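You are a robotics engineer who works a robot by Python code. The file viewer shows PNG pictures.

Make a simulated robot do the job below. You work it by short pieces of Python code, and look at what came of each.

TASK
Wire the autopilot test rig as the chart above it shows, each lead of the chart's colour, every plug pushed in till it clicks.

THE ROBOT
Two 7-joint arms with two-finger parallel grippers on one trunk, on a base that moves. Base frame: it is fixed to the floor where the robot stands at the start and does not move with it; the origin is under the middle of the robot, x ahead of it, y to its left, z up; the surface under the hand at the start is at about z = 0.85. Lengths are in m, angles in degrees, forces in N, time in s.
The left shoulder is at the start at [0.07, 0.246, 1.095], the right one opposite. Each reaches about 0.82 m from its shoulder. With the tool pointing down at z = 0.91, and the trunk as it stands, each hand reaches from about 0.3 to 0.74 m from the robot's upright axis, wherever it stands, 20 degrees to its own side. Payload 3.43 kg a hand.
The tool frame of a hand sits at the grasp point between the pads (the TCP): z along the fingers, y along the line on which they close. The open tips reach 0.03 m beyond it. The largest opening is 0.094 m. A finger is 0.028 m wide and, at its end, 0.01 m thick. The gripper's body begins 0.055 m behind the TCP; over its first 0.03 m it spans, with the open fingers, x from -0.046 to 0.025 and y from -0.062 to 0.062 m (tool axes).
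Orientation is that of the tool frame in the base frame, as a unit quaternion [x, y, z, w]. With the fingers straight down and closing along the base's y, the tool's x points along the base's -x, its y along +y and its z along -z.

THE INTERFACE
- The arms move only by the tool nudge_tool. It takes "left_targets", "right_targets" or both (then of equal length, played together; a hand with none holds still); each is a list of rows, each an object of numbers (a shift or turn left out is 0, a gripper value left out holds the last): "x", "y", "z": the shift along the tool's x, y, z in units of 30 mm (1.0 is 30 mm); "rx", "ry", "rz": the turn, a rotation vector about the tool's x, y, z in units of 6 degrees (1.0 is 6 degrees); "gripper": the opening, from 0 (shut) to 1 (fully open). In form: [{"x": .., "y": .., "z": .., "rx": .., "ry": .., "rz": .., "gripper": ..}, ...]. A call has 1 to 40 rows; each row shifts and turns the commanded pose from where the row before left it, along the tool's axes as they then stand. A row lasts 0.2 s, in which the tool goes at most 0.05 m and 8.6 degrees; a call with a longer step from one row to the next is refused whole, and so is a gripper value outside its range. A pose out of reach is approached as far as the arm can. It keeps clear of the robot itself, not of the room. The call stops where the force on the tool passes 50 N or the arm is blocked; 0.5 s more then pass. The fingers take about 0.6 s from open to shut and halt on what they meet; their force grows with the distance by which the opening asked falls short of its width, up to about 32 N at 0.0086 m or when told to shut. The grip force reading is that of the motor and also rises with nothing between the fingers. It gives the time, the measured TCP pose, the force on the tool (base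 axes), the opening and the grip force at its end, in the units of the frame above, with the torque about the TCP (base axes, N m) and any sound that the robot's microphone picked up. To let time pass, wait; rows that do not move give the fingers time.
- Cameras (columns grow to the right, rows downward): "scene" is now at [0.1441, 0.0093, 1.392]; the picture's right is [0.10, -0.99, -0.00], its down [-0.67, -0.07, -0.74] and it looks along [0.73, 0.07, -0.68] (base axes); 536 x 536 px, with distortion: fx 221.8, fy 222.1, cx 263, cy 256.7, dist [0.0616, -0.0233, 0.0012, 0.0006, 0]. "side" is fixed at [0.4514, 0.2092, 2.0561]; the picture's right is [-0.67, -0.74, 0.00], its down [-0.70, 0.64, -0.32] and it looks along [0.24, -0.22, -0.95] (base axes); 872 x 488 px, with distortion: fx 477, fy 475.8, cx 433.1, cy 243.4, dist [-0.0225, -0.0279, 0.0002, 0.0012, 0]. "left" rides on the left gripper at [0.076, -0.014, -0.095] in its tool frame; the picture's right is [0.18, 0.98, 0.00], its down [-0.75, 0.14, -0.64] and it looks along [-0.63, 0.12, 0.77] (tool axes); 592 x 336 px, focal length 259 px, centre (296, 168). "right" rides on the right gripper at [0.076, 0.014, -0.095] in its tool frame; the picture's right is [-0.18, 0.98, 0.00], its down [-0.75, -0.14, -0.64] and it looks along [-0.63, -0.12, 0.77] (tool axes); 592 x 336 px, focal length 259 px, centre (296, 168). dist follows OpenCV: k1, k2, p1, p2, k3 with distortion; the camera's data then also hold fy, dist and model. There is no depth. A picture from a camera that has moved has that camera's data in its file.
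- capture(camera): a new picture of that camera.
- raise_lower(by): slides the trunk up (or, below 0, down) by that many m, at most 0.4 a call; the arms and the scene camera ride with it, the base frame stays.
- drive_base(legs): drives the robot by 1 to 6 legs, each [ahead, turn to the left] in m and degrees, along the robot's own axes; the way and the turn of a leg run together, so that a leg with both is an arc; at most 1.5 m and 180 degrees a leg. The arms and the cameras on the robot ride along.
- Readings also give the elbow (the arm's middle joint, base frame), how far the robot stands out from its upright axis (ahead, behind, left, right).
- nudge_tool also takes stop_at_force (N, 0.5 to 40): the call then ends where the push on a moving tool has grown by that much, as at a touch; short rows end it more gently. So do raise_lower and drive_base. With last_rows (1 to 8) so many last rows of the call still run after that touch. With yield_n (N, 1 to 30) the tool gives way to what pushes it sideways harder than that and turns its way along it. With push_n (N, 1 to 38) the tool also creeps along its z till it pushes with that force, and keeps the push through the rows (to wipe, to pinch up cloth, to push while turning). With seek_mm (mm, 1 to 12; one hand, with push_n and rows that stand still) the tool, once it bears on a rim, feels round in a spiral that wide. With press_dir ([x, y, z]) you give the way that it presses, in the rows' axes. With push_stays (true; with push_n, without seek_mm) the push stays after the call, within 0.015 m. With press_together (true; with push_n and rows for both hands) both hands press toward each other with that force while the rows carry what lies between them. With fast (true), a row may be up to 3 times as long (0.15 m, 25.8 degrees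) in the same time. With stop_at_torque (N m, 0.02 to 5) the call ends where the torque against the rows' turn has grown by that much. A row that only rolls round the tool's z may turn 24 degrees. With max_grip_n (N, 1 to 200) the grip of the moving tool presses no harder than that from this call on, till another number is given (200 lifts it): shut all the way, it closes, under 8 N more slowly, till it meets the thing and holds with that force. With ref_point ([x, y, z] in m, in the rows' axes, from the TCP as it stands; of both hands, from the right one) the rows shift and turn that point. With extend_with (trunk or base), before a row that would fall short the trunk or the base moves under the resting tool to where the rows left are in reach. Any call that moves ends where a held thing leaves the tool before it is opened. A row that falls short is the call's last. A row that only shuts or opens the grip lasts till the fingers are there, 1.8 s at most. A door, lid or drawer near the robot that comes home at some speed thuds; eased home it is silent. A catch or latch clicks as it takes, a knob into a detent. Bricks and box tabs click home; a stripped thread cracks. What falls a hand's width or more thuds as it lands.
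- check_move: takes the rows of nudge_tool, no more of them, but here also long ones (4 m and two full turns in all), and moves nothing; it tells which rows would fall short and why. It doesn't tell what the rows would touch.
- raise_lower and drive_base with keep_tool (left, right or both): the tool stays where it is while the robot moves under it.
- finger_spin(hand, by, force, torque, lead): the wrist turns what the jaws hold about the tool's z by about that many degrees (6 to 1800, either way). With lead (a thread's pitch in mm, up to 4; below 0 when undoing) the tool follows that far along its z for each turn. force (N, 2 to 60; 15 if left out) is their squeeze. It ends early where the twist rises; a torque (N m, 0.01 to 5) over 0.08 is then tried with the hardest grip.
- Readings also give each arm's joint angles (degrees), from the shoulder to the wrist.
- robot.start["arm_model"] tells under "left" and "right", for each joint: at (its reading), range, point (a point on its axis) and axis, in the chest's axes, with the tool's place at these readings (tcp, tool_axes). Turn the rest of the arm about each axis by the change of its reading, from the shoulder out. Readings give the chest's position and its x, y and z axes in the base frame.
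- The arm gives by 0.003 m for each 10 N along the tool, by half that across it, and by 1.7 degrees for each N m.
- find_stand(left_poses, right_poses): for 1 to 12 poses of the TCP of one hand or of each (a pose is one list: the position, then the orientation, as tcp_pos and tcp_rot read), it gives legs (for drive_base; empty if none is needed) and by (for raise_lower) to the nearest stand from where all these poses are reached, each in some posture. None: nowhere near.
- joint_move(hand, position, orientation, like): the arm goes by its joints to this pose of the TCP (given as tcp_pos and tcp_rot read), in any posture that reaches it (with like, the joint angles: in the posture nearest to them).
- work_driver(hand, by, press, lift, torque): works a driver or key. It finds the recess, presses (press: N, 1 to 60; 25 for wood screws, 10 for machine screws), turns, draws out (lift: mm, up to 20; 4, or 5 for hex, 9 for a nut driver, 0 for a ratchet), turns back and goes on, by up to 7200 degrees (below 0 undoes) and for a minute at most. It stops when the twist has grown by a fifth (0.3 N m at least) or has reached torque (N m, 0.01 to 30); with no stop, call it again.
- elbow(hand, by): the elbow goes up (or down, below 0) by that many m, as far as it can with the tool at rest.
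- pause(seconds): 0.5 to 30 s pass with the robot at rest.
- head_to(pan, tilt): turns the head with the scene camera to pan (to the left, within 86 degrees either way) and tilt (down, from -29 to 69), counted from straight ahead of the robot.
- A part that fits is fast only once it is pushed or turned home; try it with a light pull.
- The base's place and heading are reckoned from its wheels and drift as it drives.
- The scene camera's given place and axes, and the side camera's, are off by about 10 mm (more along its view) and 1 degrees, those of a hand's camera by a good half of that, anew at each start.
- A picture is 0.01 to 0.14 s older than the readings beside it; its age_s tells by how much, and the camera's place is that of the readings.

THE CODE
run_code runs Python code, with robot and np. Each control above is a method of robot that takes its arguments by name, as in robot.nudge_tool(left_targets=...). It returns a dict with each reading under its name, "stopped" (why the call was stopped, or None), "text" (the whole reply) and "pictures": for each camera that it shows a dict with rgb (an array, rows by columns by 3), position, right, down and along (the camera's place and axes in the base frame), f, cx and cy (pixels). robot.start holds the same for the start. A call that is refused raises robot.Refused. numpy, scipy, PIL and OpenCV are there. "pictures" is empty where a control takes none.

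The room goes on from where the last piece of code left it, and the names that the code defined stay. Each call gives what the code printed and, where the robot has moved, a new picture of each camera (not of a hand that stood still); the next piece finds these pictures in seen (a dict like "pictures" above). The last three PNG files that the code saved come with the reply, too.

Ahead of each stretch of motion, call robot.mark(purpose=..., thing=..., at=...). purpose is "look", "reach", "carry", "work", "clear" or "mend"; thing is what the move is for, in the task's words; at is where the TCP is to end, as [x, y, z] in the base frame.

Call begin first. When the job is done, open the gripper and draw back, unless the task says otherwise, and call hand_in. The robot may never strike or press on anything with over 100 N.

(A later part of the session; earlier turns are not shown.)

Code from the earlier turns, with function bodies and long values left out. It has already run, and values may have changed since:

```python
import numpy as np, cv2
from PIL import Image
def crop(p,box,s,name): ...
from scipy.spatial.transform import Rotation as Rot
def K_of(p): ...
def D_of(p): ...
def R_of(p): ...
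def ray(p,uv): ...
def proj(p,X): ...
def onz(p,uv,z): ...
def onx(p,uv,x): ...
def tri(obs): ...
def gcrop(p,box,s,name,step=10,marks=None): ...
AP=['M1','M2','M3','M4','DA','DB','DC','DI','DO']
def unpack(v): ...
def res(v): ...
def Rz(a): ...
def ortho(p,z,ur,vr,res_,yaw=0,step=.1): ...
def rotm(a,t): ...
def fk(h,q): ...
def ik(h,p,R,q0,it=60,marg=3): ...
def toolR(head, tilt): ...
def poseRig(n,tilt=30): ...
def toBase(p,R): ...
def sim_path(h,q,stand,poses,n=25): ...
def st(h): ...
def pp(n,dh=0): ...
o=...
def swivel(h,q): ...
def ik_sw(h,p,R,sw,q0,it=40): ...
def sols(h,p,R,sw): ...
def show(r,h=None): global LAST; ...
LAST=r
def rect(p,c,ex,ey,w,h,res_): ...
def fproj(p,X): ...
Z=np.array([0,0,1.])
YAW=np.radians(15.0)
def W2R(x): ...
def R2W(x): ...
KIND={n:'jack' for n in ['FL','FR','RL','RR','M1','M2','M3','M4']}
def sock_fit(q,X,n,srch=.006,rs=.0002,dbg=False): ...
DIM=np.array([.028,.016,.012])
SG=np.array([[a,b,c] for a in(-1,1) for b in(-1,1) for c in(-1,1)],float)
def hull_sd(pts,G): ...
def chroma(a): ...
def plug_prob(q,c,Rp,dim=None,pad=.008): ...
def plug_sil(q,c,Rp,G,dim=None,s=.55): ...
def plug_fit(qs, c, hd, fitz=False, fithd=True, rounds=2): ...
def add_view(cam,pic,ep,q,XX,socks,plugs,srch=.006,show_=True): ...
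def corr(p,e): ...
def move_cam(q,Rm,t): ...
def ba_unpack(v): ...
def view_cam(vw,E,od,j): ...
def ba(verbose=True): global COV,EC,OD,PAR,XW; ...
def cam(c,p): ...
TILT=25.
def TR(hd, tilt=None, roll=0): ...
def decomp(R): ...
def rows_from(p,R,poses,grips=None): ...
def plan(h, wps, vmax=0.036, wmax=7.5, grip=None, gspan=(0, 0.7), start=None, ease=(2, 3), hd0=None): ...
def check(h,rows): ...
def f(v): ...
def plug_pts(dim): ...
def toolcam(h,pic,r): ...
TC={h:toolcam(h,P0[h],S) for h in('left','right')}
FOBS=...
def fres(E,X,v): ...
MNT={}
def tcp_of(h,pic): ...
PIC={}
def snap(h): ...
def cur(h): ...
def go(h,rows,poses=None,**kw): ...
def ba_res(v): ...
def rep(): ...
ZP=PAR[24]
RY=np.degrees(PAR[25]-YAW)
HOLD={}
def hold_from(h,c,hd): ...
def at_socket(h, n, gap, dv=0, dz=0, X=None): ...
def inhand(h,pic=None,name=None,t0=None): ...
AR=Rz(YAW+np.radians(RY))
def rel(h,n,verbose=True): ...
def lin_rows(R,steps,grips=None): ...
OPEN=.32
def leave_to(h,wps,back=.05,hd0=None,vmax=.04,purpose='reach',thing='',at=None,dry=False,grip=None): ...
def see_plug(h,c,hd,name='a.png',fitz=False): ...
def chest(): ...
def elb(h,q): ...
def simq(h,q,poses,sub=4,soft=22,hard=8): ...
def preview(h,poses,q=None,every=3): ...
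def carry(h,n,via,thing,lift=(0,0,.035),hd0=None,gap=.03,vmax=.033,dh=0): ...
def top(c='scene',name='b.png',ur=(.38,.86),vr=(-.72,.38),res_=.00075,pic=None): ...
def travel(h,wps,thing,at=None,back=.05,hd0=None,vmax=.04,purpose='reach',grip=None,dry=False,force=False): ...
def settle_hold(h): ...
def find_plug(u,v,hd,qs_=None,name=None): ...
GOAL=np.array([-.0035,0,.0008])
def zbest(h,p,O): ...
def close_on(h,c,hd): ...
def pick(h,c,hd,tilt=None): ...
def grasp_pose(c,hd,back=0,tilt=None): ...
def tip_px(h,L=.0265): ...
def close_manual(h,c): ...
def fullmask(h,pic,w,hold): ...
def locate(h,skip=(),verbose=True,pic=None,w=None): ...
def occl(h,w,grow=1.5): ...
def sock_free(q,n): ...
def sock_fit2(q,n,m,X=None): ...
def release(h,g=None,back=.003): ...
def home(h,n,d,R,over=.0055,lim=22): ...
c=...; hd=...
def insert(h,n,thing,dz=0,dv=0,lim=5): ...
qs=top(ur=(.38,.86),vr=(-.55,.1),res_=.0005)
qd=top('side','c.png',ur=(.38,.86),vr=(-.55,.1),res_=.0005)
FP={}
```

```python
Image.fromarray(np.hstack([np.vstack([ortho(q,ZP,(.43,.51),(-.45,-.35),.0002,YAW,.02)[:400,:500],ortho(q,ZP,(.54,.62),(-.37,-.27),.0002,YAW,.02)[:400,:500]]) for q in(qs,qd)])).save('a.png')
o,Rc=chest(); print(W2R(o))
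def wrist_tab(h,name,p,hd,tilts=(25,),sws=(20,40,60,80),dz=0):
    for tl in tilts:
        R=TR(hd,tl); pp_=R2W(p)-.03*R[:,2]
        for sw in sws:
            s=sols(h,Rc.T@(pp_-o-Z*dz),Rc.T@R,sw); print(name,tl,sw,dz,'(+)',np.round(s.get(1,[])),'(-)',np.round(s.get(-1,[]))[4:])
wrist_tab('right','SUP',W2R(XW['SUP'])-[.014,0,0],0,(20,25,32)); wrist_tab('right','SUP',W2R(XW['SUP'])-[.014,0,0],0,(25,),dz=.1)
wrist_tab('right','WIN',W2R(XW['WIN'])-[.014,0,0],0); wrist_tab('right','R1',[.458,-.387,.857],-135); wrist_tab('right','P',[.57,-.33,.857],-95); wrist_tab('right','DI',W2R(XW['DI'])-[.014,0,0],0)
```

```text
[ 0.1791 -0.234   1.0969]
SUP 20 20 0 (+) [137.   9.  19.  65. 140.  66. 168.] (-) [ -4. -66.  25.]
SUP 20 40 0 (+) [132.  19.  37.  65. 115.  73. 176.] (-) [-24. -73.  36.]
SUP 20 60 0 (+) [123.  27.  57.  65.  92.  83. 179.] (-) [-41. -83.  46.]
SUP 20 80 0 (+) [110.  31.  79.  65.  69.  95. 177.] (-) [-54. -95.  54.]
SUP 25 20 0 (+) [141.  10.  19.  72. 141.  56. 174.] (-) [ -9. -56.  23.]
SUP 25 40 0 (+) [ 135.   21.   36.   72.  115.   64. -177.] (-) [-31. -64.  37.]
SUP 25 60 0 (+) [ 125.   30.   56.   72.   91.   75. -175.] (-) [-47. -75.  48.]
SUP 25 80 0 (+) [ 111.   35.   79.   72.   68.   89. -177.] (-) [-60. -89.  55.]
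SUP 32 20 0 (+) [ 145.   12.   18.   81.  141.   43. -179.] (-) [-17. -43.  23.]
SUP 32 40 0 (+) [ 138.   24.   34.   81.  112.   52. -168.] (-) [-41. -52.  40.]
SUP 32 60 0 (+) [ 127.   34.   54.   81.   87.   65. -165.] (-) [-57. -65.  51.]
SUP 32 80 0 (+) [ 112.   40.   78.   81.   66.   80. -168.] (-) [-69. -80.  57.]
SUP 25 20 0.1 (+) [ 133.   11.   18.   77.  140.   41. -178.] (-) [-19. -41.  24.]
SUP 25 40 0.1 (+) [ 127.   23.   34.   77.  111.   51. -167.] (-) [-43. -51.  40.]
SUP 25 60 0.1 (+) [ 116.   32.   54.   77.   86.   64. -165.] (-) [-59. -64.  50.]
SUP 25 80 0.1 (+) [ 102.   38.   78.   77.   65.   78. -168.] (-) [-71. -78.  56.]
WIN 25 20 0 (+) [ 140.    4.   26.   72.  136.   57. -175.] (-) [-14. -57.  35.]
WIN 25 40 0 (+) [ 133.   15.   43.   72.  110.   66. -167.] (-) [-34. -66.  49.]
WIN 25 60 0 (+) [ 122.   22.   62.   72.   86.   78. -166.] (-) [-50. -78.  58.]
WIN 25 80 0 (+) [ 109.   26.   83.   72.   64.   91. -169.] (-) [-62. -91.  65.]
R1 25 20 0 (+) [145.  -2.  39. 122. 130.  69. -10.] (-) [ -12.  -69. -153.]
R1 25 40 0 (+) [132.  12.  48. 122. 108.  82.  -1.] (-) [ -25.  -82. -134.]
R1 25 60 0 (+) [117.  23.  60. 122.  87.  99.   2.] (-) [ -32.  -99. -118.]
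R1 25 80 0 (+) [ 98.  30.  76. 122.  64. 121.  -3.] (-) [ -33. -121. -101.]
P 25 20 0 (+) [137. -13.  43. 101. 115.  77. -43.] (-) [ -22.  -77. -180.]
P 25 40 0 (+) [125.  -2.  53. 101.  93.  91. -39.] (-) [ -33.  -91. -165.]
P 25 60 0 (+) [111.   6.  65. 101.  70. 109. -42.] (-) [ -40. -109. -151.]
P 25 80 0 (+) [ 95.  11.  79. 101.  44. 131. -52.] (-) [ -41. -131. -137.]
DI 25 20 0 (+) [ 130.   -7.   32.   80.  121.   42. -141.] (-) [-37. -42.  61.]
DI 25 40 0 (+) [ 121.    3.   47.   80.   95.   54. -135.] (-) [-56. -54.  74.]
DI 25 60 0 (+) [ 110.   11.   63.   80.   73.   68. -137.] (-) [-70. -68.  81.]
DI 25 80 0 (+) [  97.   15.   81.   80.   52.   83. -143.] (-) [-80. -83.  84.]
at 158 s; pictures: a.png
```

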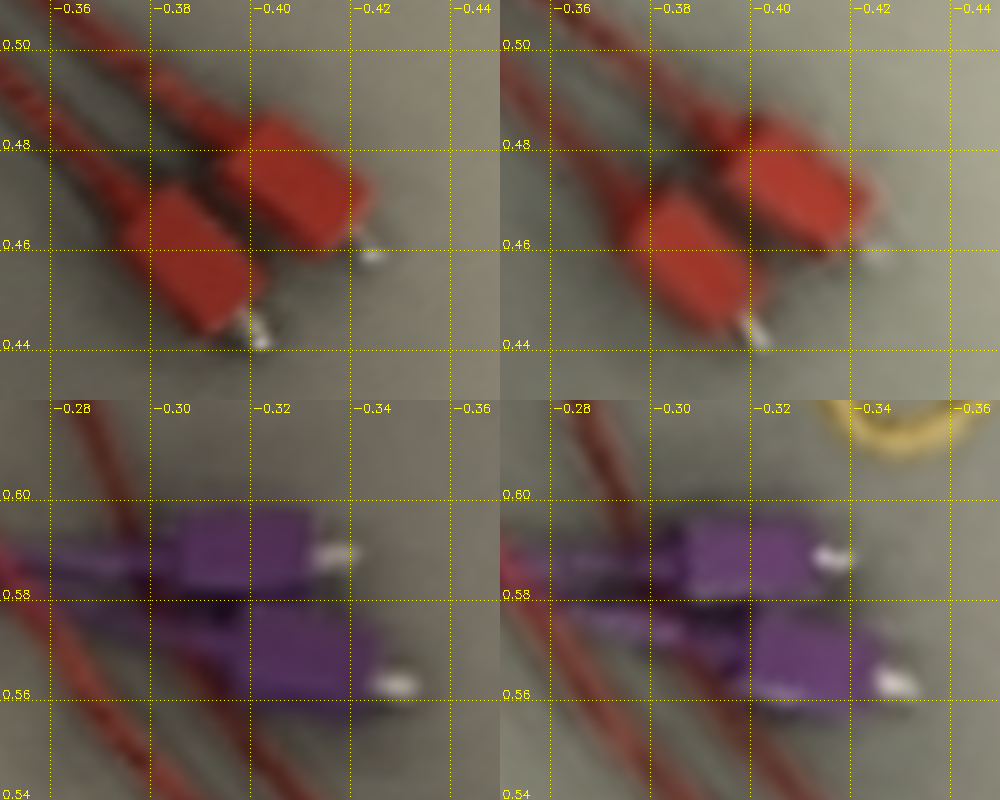

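```python
cG,hG=find_plug(.772,.203,-15)
release('left',OPEN)
pg=grasp_pose(cG,hG,.06); print(pg)
r=travel('left',[(np.array([.745,.12,1.06]),-8,27),(pg,hG,TILT)],'green lead plug',at=R2W(grasp_pose(cG,hG)),back=.04)
if r: cG,hG=see_plug('left',cG,hG)
```

```text
plug [0.7706 0.202  0.8564] -17.5 0.073
stopped: None | time: 159.3 | L tcp_pos: [0.7935, 0.186, 1.0558] | L tcp_rot: [-0.123, 0.957, 0.034, 0.26] | L wrist_force: [1.1, 0.6, -0.3] | L moment: [0.0, -0.01, -0.01] | L gripper_width: 0.03 | L grasp_force: 0.0 | L joint angles: [127.4, 56.1, 63.2, 99.5, -68.0, -85.0, 74.9] | L elbow: [0.4041, 0.3179, 1.1994]
  + left joints allow a turn about the tool's z of [250.0, -100.0]
[0.7317 0.2143 0.9392]
12 every row is in reach
   0 [129.  56.  64. 100. -66. -87.  76.] [0.466 0.203 1.201] 77
   5 [136.  82.  64. 108. -61. -98.  56.] [0.38  0.273 1.134] 95
   10 [131.  98.  57. 103. -67. -87.  23.] [0.326 0.287 1.075] 98
   11 [130.  98.  56. 102. -67. -85.  21.] [0.325 0.288 1.073] 98
stopped: None | time: 162.2 | L tcp_pos: [0.6526, 0.3973, 0.9363] | L tcp_rot: [0.021, 0.976, -0.005, 0.215] | L wrist_force: [0.5, -0.5, -0.5] | L moment: [-0.03, 0.01, 0.0] | L gripper_width: 0.03 | L grasp_force: 0.1 | L joint angles: [133.7, 98.4, 52.6, 101.6, -67.6, -85.8, 20.4] | L elbow: [0.2392, 0.3617, 1.0721]
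  + left joints allow a turn about the tool's z of [190.0, -150.0]
   rig [0.7322 0.2158 0.9361] [-17.48  24.85  -0.12] reading-cam [ 1.  -0.9  0.2]
   off aim mm [ 0.5  1.5 -3.1] [ 0.04 -0.15 -0.12]
no sockets seen
plug [0.7691 0.2011 0.8564] -19.1 err 0.068 moved mm [-1.5 -0.9  0. ]
at 162 s; pictures: scene, left, side, a.png
```

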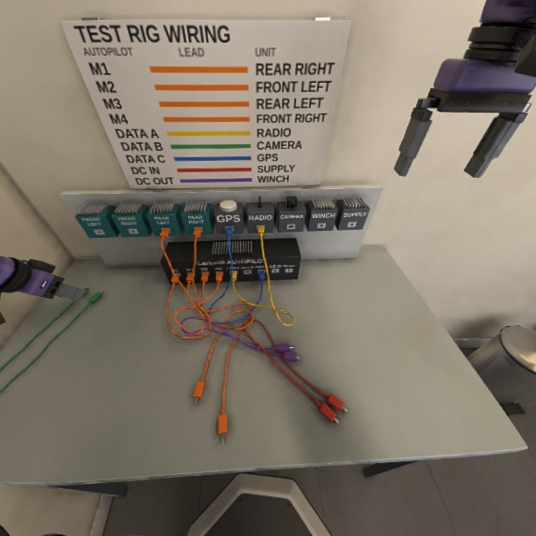

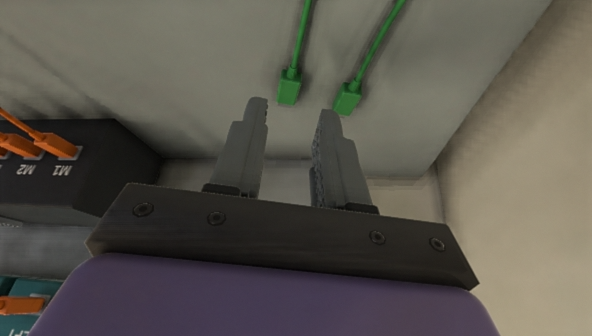

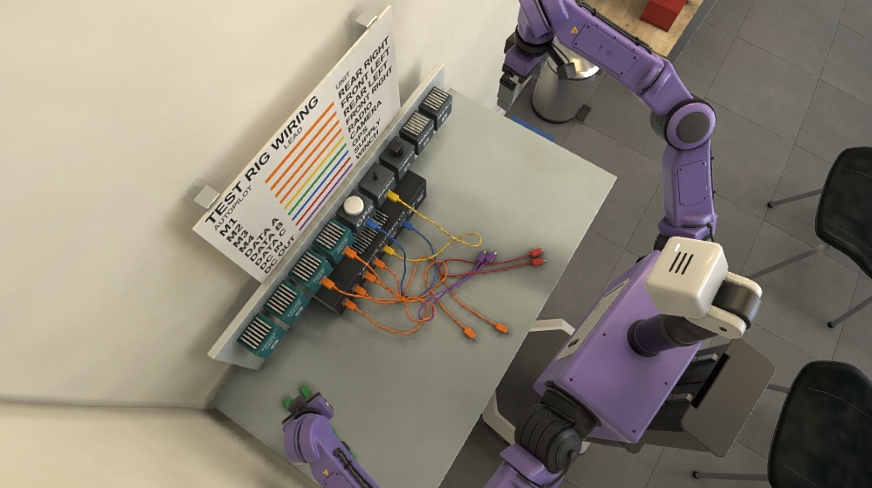

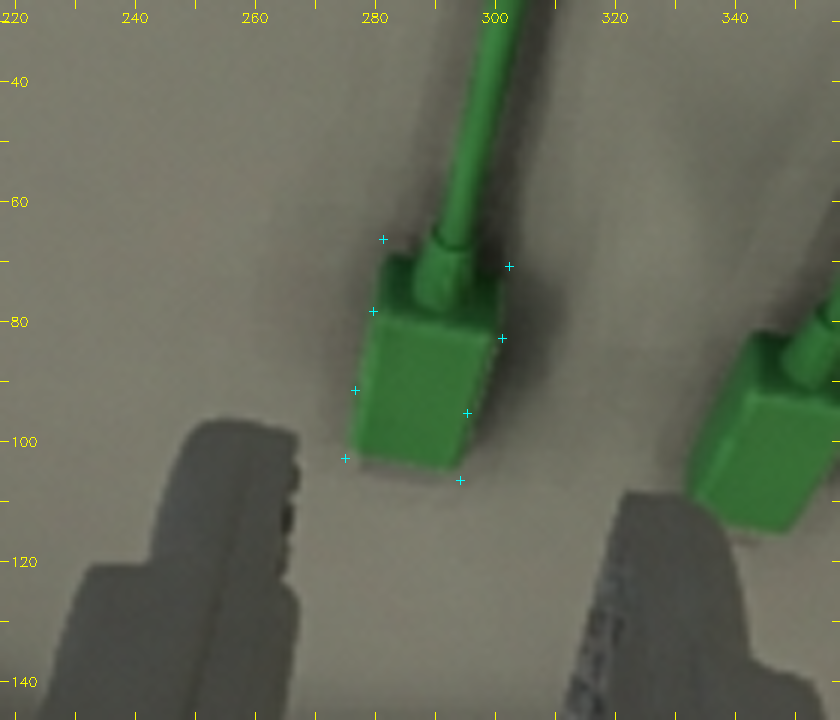

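```python
snap('right'); print(W2R(cur('right')[0]),decomp(cur('right')[1]))
c=R2W([.4585,-.3875,ZP]); hd=222.
def barrel_pose(c,hd,back=0,tilt=TILT,x=.0305):
    R=TR(hd,tilt); F=c+Rz(YAW+np.radians(hd))@[x,0,.014*np.sin(np.radians(tilt))-.0047]
    return W2R(F-(.03+back)*R[:,2])
pg=barrel_pose(c,hd,.055); print(pg)
wps=[(np.array([.60,-.50,1.17]),75,6),(np.array([.52,-.43,1.06]),160,18),(pg,hd,TILT)]
rows,poses=plan('right',wps,vmax=.04,hd0=0,grip=.15); print(len(rows),check('right',rows)); q1=preview('right',poses,every=4)
HOLD['right']=dict(t=np.array([-.003,0,.032]),tilt=25.)
g=grasp_pose(R2W([.445,-.373,ZP]),hd)
rows2,ps=plan('right',[(g,hd,TILT),(g+[0,0,.05],hd,TILT),(np.array([.55,-.41,1.0]),290,TILT),(np.array([.68,-.37,.98]),350,TILT),(at_socket('right','DI',.03)[0],360,TILT)],start=poses[-1],hd0=hd); preview('right',ps,q1,4)
```

```text
[ 0.6783 -0.5459  1.2658] [-8.2191 -0.0822 -0.0083]
[ 0.4625 -0.3839  0.9346]
33 every row is in reach
   0 [145.  22.  51.  53.  80. 144. 142.] [ 0.374 -0.598  1.313] 53
   4 [147.  32.  57.  72.  83. 133. 132.] [ 0.348 -0.642  1.304] 62
   8 [146.  41.  62.  87.  87. 125. 116.] [ 0.331 -0.677  1.284] 68
   12 [144.  48.  65.  99.  91. 120.  96.] [ 0.322 -0.701  1.263] 71
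   16 [140.  51.  67. 106.  95. 116.  73.] [ 0.324 -0.712  1.246] 73
   20 [135.  50.  68. 112.  98. 115.  49.] [ 0.339 -0.71   1.237] 72
   24 [130.  45.  68. 116.  98. 114.  27.] [ 0.366 -0.695  1.234] 68
   28 [125.  36.  66. 121.  94. 111.   8.] [ 0.403 -0.663  1.232] 64
   32 [121.  28.  65. 125.  89. 107.  -1.] [ 0.432 -0.631  1.226] 61
   0 [120.  27.  64. 124.  89. 105.   1.] [ 0.439 -0.626  1.219] 62
   4 [125.  25.  68. 123.  91. 111.  -8.] [ 0.431 -0.615  1.244] 59
   8 [133.  24.  64. 122.  84. 113. -41.] [ 0.407 -0.612  1.276] 52
   12 [137.  27.  61. 123.  77. 106. -67.] [ 0.391 -0.621  1.286] 50
   16 [136.  28.  60. 122.  72.  94. -90.] [ 0.392 -0.63   1.278] 52
   20 [ 129.   28.   60.  113.   70.   80. -115.] [ 0.413 -0.63   1.255] 56
   24 [ 115.   16.   61.   92.   71.   68. -129.] [ 0.469 -0.578  1.206] 58
   25 [ 114.   14.   61.   90.   71.   68. -130.] [ 0.473 -0.572  1.201] 58
at 162 s; pictures: scene, side
```

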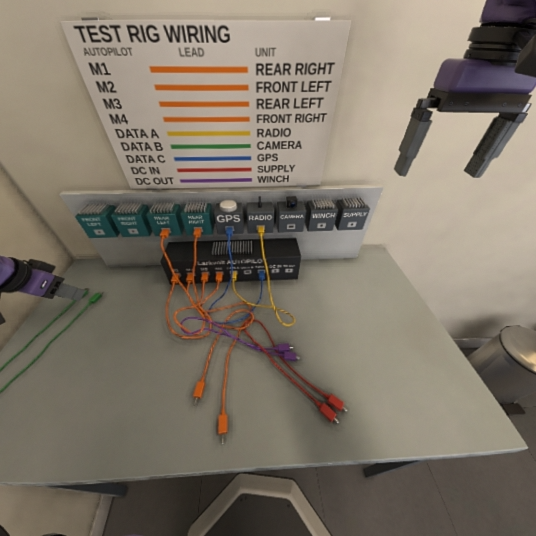

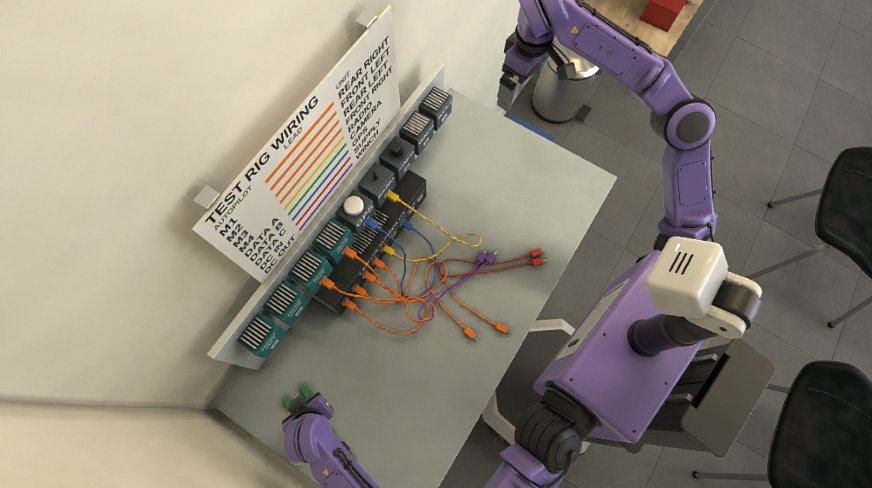

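```python
import inspect
print(EC, GOAL, KIND, DIM)
qs=top(); qd=top('side','c.png')
```

```text
{'scene': array([ 0.0098, -0.0005,  0.0194,  0.0021,  0.0109,  0.0125]), 'side': array([-0.002 , -0.0067,  0.0054,  0.0145,  0.0092,  0.    ]), 'left': array([ 0.004 ,  0.0059, -0.0116, -0.0003, -0.0045, -0.0012]), 'right': array([-0.0003, -0.0001, -0.0049, -0.0079, -0.0085,  0.004 ])} [-0.0035  0.      0.0008] {'FL': 'jack', 'FR': 'jack', 'RL': 'jack', 'RR': 'jack', 'M1': 'jack', 'M2': 'jack', 'M3': 'jack', 'M4': 'jack', 'GPS': 'flat', 'RAD': 'flat', 'CAM': 'flat', 'DA': 'flat', 'DB': 'flat', 'DC': 'flat', 'WIN': 'dc', 'SUP': 'dc', 'DI': 'dc', 'DO': 'dc'} [0.028 0.016 0.012]
at 162 s; pictures: b.png, c.png
```

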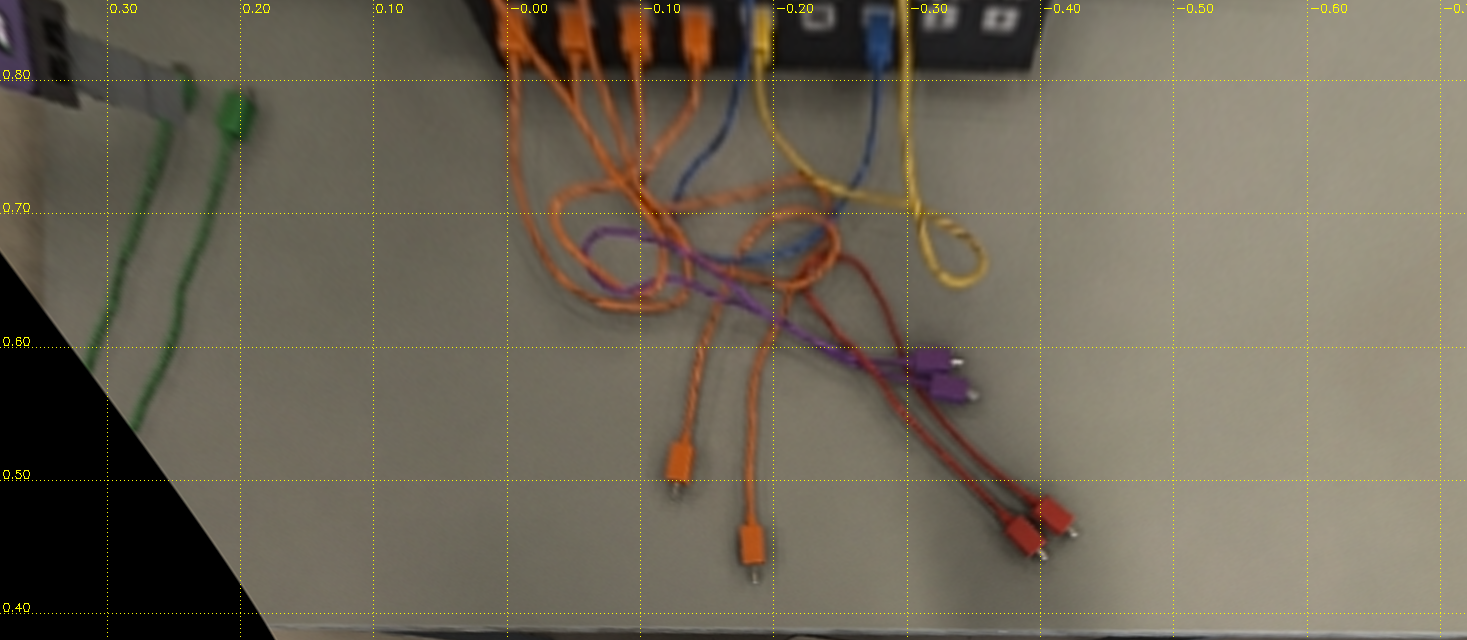

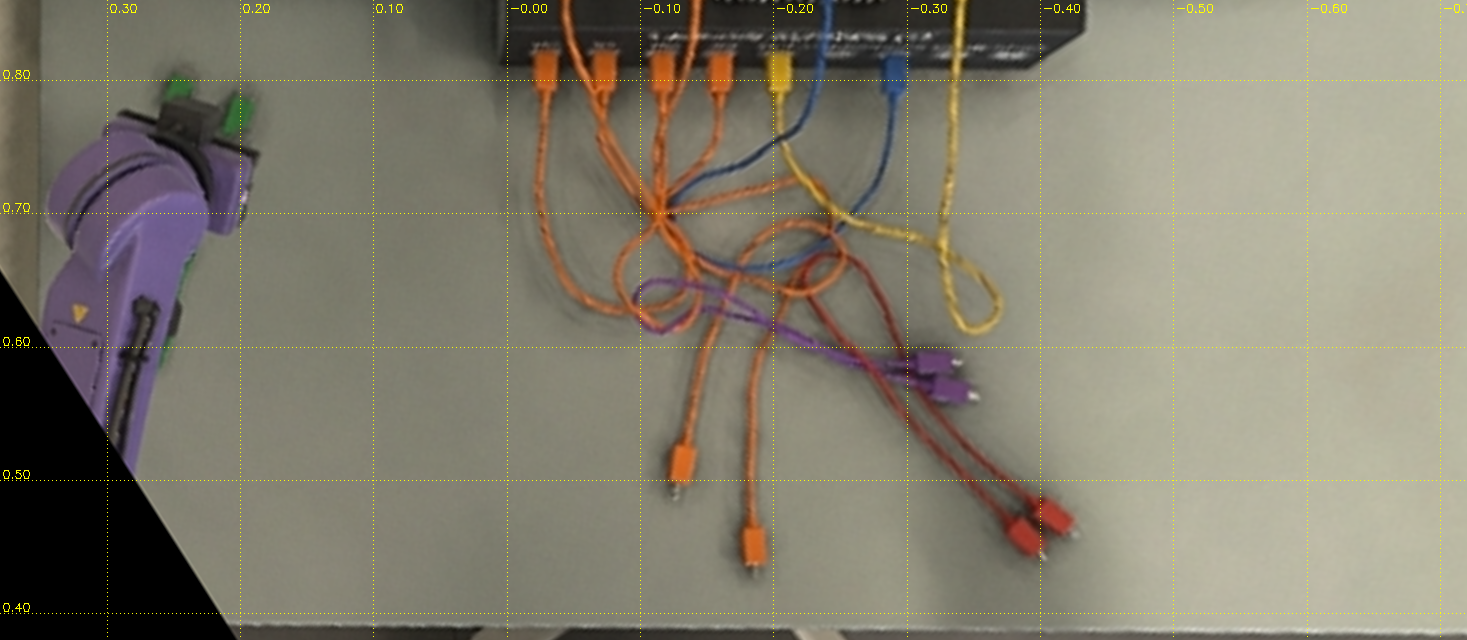

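```python
c=R2W([.4585,-.3875,ZP]); hd=222; pg=barrel_pose(c,hd,.055)
wps=[(np.array([.60,-.50,1.17]),75,6),(np.array([.52,-.43,1.06]),160,18),(pg,hd,TILT)]
r=travel('right',wps,'red lead plug',at=R2W(barrel_pose(c,hd,0)),back=0,hd0=0,grip=.15)
q=cam('right',PIC['right']); uv=fproj(q,c)[0].astype(int); print(uv)
x0,y0=max(uv[0]-80,0),max(uv[1]-70,0)
c2=R2W([.473,-.409,ZP])
gcrop(PIC['right'],(x0,y0,x0+160,y0+140),6,'a.png',marks=np.vstack([fproj(q,c+(SG*DIM/2)@Rz(YAW+np.radians(hd)).T),fproj(q,c2+(SG*DIM/2)@Rz(YAW+np.radians(-127)).T)]))
```

```text
33 every row is in reach
   0 [145.  22.  51.  53.  80. 144. 142.] [ 0.374 -0.598  1.313] 53
   5 [147.  35.  59.  76.  84. 131. 128.] [ 0.343 -0.652  1.299] 63
   10 [145.  45.  63.  93.  89. 122. 106.] [ 0.325 -0.69   1.274] 70
   15 [141.  50.  67. 105.  94. 117.  79.] [ 0.322 -0.711  1.249] 73
   20 [135.  50.  68. 112.  98. 115.  49.] [ 0.339 -0.71   1.237] 72
   25 [129.  43.  67. 118.  97. 114.  22.] [ 0.374 -0.688  1.234] 67
   30 [123.  30.  65. 124.  91. 108.   2.] [ 0.423 -0.642  1.228] 62
   32 [121.  28.  65. 125.  89. 107.  -1.] [ 0.432 -0.631  1.226] 61
stopped: None | time: 169.2 | R tcp_pos: [0.5461, -0.2508, 0.9333] | R tcp_rot: [0.858, 0.465, -0.19, 0.103] | R wrist_force: [0.4, 0.0, -0.5] | R moment: [0.03, 0.03, -0.02] | R gripper_width: 0.0142 | R grasp_force: 0.1 | R joint angles: [121.5, 27.3, 64.5, 124.2, 89.7, 106.5, -0.4] | R elbow: [0.5811, -0.4962, 1.2293]
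  + right joints allow a turn about the tool's z of [170.0, -170.0]
   rig [ 0.4618 -0.383   0.935 ] [-138.13   25.08   -0.05] reading-cam [ 0.8 -0.6 -1.7]
   off aim mm [-0.8  0.9  0.3] [-0.13  0.08 -0.05]
[292  55]
at 169 s; pictures: scene, right, side, a.png
```

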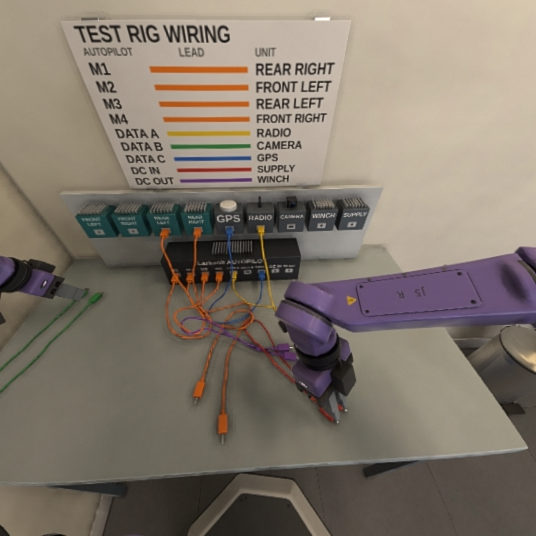

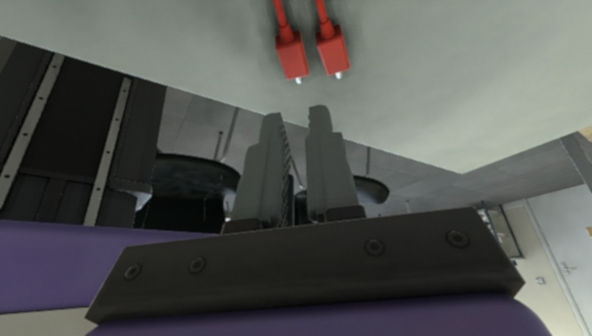

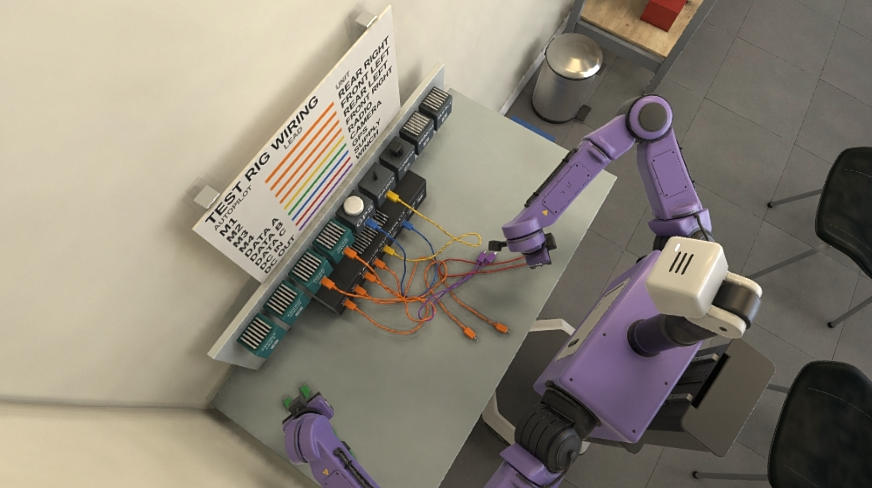

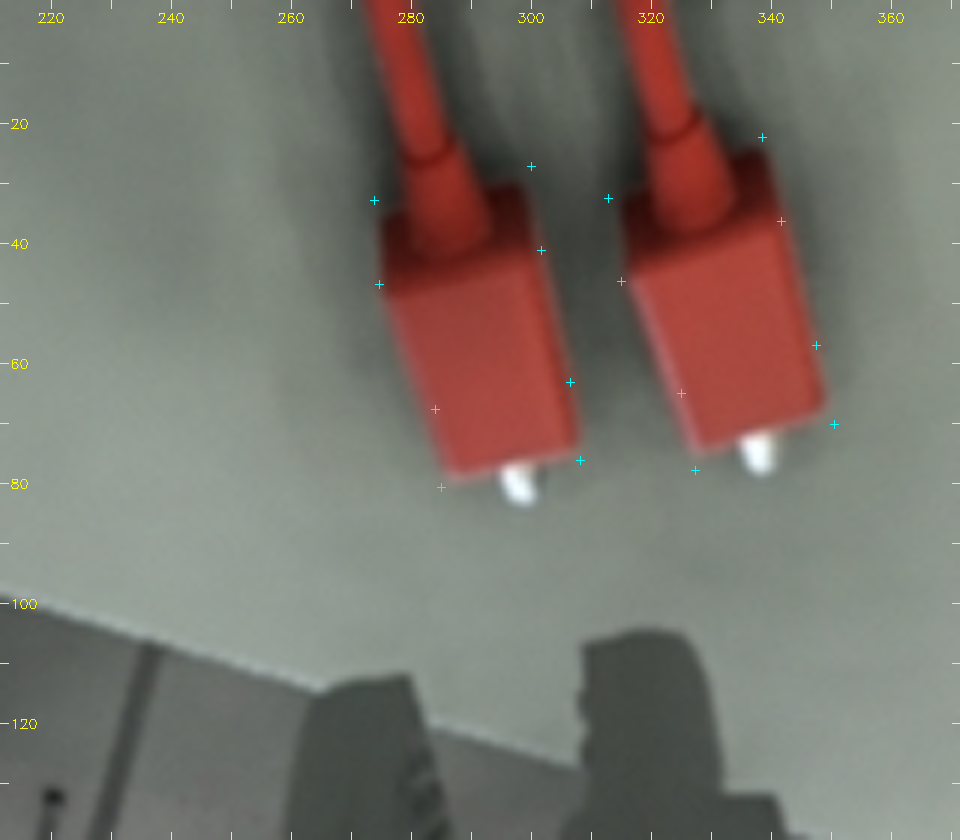

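```python
snap('left')
def avgpic(h,n=4):
    return np.mean([robot.capture(camera=h)['pictures'][h]['rgb'].astype(float) for _ in range(n)],0)
AL=avgpic('left'); ARt=avgpic('right')
def bright(a,g=.6): return (255*(a/255)**g).clip(0,255).astype(np.uint8)
gcrop(bright(AL),(50,90,550,336),3,'a.png',step=20); gcrop(bright(ARt),(50,90,550,336),3,'b.png',step=20)
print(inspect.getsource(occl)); print(TC, MNT, LAST['left_gripper_width'])
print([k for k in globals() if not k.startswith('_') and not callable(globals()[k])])
```

```text
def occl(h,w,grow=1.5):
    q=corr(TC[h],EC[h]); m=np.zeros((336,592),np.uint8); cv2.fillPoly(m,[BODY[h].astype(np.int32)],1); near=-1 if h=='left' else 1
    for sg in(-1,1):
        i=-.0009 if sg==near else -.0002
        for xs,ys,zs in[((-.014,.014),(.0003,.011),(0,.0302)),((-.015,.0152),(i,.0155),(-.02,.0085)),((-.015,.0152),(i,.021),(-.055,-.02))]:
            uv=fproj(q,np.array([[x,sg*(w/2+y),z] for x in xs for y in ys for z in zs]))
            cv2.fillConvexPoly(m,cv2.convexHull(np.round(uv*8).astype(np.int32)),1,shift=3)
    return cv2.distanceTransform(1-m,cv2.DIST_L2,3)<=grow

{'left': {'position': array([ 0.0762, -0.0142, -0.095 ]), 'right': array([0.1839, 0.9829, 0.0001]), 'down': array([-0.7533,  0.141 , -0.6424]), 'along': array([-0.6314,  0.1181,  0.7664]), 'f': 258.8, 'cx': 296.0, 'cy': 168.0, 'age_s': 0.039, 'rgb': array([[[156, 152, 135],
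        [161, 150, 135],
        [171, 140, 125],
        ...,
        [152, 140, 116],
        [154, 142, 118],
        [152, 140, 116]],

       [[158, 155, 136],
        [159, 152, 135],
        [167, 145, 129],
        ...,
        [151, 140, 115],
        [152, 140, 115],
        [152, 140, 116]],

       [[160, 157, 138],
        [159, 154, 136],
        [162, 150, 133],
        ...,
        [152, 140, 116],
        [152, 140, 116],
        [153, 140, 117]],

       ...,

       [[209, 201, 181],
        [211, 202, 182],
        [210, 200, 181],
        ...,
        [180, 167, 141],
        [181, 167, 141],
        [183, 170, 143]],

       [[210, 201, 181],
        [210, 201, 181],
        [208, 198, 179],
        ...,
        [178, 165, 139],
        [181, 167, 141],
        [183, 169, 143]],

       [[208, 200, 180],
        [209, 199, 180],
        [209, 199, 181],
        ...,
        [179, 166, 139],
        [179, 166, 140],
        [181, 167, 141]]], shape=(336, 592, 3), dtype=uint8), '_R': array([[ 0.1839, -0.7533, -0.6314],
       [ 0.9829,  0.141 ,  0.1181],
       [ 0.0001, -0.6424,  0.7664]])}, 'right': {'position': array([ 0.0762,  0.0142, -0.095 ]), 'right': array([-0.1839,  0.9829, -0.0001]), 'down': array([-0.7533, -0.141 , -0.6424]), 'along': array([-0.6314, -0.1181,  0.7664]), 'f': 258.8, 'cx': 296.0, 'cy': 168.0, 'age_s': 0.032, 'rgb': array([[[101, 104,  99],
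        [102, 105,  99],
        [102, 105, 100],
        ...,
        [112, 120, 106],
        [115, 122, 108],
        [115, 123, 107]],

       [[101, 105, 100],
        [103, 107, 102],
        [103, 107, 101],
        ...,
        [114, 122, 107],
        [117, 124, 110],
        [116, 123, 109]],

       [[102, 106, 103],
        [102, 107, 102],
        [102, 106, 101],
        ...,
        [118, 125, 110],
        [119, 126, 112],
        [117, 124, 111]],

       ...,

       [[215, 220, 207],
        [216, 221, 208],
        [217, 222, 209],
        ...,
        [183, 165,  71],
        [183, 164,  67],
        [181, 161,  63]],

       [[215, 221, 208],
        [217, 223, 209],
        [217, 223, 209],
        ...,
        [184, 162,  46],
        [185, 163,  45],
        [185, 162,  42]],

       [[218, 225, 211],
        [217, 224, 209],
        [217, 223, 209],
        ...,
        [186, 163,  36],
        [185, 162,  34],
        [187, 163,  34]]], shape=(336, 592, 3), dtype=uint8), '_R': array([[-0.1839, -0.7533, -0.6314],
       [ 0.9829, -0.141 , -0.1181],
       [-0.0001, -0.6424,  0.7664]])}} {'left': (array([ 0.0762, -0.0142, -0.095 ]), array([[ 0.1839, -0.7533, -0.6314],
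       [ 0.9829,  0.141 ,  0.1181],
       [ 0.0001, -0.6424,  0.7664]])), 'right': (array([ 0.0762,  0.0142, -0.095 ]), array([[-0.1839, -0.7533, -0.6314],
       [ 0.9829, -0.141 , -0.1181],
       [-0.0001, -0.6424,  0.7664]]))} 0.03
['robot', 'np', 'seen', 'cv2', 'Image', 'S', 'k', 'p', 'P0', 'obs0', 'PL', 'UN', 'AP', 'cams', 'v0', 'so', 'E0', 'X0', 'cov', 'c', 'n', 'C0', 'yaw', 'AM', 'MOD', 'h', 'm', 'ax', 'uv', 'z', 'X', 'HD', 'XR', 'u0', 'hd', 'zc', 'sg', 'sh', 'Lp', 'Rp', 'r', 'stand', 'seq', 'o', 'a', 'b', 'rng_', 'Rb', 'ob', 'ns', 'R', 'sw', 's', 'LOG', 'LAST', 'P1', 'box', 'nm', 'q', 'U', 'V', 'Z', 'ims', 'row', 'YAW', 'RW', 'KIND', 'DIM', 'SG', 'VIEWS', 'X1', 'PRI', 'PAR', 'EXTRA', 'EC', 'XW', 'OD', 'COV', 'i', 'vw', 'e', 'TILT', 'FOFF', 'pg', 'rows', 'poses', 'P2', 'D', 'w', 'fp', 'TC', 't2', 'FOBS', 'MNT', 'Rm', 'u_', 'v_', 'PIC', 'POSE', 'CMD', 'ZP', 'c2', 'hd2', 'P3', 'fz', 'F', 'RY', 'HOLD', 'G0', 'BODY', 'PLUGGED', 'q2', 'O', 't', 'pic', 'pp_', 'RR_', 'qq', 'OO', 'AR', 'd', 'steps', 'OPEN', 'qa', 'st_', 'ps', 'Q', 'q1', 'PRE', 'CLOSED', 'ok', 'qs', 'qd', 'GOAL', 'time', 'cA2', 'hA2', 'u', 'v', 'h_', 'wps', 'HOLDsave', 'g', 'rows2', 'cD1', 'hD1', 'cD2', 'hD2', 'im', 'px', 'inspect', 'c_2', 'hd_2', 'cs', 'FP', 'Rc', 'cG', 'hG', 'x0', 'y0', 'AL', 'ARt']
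at 169 s; pictures: a.png, b.png
```

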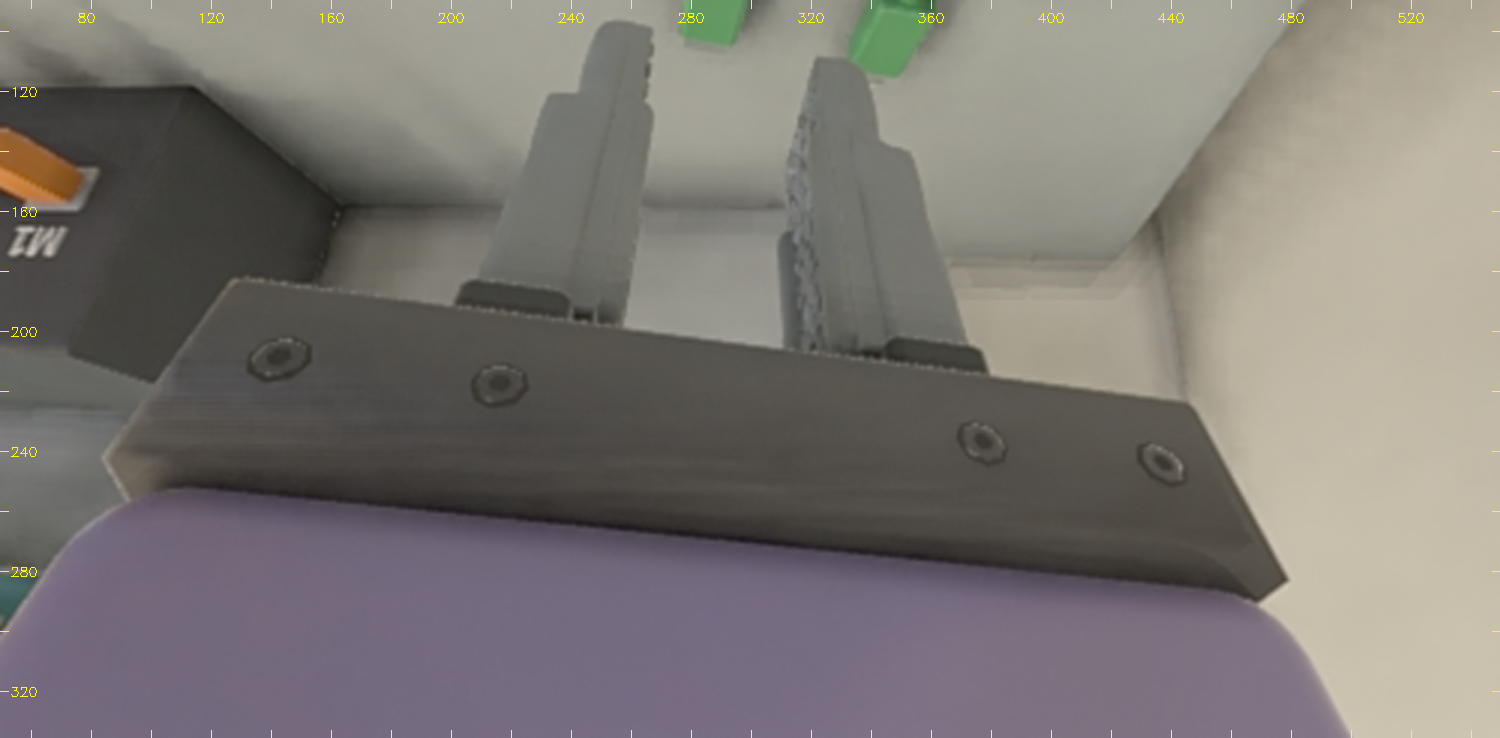

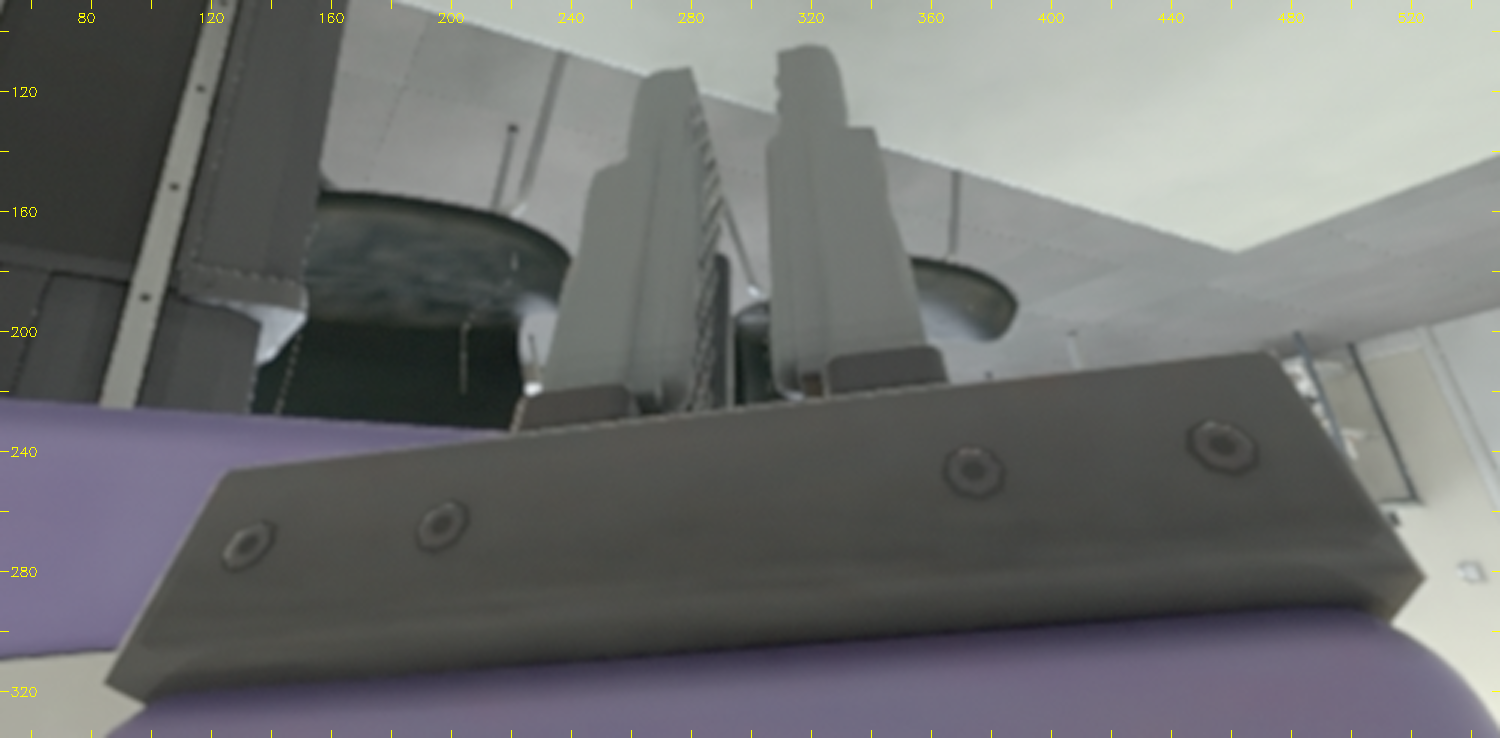

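```python
print(FOBS)
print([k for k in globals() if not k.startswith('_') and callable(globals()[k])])
def mosaic(A,pts,name,r=12,s=12,cols=6,marks=None):
    T=[]
    for i,(x,y) in enumerate(pts):
        x0,y0=int(round(x))-r,int(round(y))-r
        sub=A[y0:y0+2*r,x0:x0+2*r]; lo,hi=np.percentile(sub,[1,99]); sub=((sub-lo)/(hi-lo)*255).clip(0,255).astype(np.uint8)
        im=cv2.resize(sub,None,fx=s,fy=s,interpolation=cv2.INTER_CUBIC)
        cv2.drawMarker(im,(int((x-x0+.5)*s),int((y-y0+.5)*s)),(255,0,0),cv2.MARKER_CROSS,15,1); cv2.putText(im,'%d %.1f,%.1f'%(i,x,y),(3,14),0,.5,(255,255,0),1)
        T.append(im)
    while len(T)%cols: T.append(T[0]*0)
    Image.fromarray(np.vstack([np.hstack(T[i:i+cols]) for i in range(0,len(T),cols)])).save(name)
FL_=[(142.3,208.5),(437.3,243.5),(216,217.2),(377,236.3),(127,182),(446.5,223.5),(84.3,241.5),(479,282),(231.5,120.3),(353.5,140),(267,98),(321.5,108.3),(203,182.5),(377,205.5),(243,120.3),(342.3,136.7)]
FR_=[(132.3,270.7),(456.7,238),(196.5,264.2),(374,246.2),(125.5,246),(473,206),(84.5,316.5),(524.5,281.7),(247.3,146.5),(341,131.7),(280,111.5),(308.7,106.3),(224.5,220.5),(363,204.5),(258.5,142.5),(331.5,131.5)]
mosaic(AL,FL_,'a.png',r=10,s=12); mosaic(ARt,FR_,'b.png',r=10,s=12)
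```

```text
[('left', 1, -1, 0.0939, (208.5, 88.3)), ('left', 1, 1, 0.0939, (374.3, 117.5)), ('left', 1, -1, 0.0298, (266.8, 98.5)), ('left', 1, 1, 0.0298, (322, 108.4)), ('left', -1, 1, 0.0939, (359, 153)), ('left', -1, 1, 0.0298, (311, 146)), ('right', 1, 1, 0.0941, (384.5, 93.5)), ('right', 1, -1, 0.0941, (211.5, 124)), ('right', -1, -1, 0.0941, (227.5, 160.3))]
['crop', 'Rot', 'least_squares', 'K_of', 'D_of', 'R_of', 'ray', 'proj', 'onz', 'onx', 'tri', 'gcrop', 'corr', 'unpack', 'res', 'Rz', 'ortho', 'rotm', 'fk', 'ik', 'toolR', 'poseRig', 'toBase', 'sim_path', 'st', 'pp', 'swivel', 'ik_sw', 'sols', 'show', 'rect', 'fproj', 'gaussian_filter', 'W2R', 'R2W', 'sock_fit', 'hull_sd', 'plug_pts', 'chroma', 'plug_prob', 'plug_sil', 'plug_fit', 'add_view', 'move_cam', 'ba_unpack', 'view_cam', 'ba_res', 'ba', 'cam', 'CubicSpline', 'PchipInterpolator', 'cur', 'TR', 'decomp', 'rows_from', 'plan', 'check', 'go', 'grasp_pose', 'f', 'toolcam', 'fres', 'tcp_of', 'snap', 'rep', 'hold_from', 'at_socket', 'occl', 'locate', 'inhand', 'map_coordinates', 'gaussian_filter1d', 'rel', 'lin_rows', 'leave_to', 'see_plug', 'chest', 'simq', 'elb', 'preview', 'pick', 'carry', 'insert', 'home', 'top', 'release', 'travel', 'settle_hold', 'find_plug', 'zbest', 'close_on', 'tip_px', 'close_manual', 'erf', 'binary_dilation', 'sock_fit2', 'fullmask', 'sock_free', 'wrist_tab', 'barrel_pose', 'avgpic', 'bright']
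at 169 s; pictures: a.png, b.png
```

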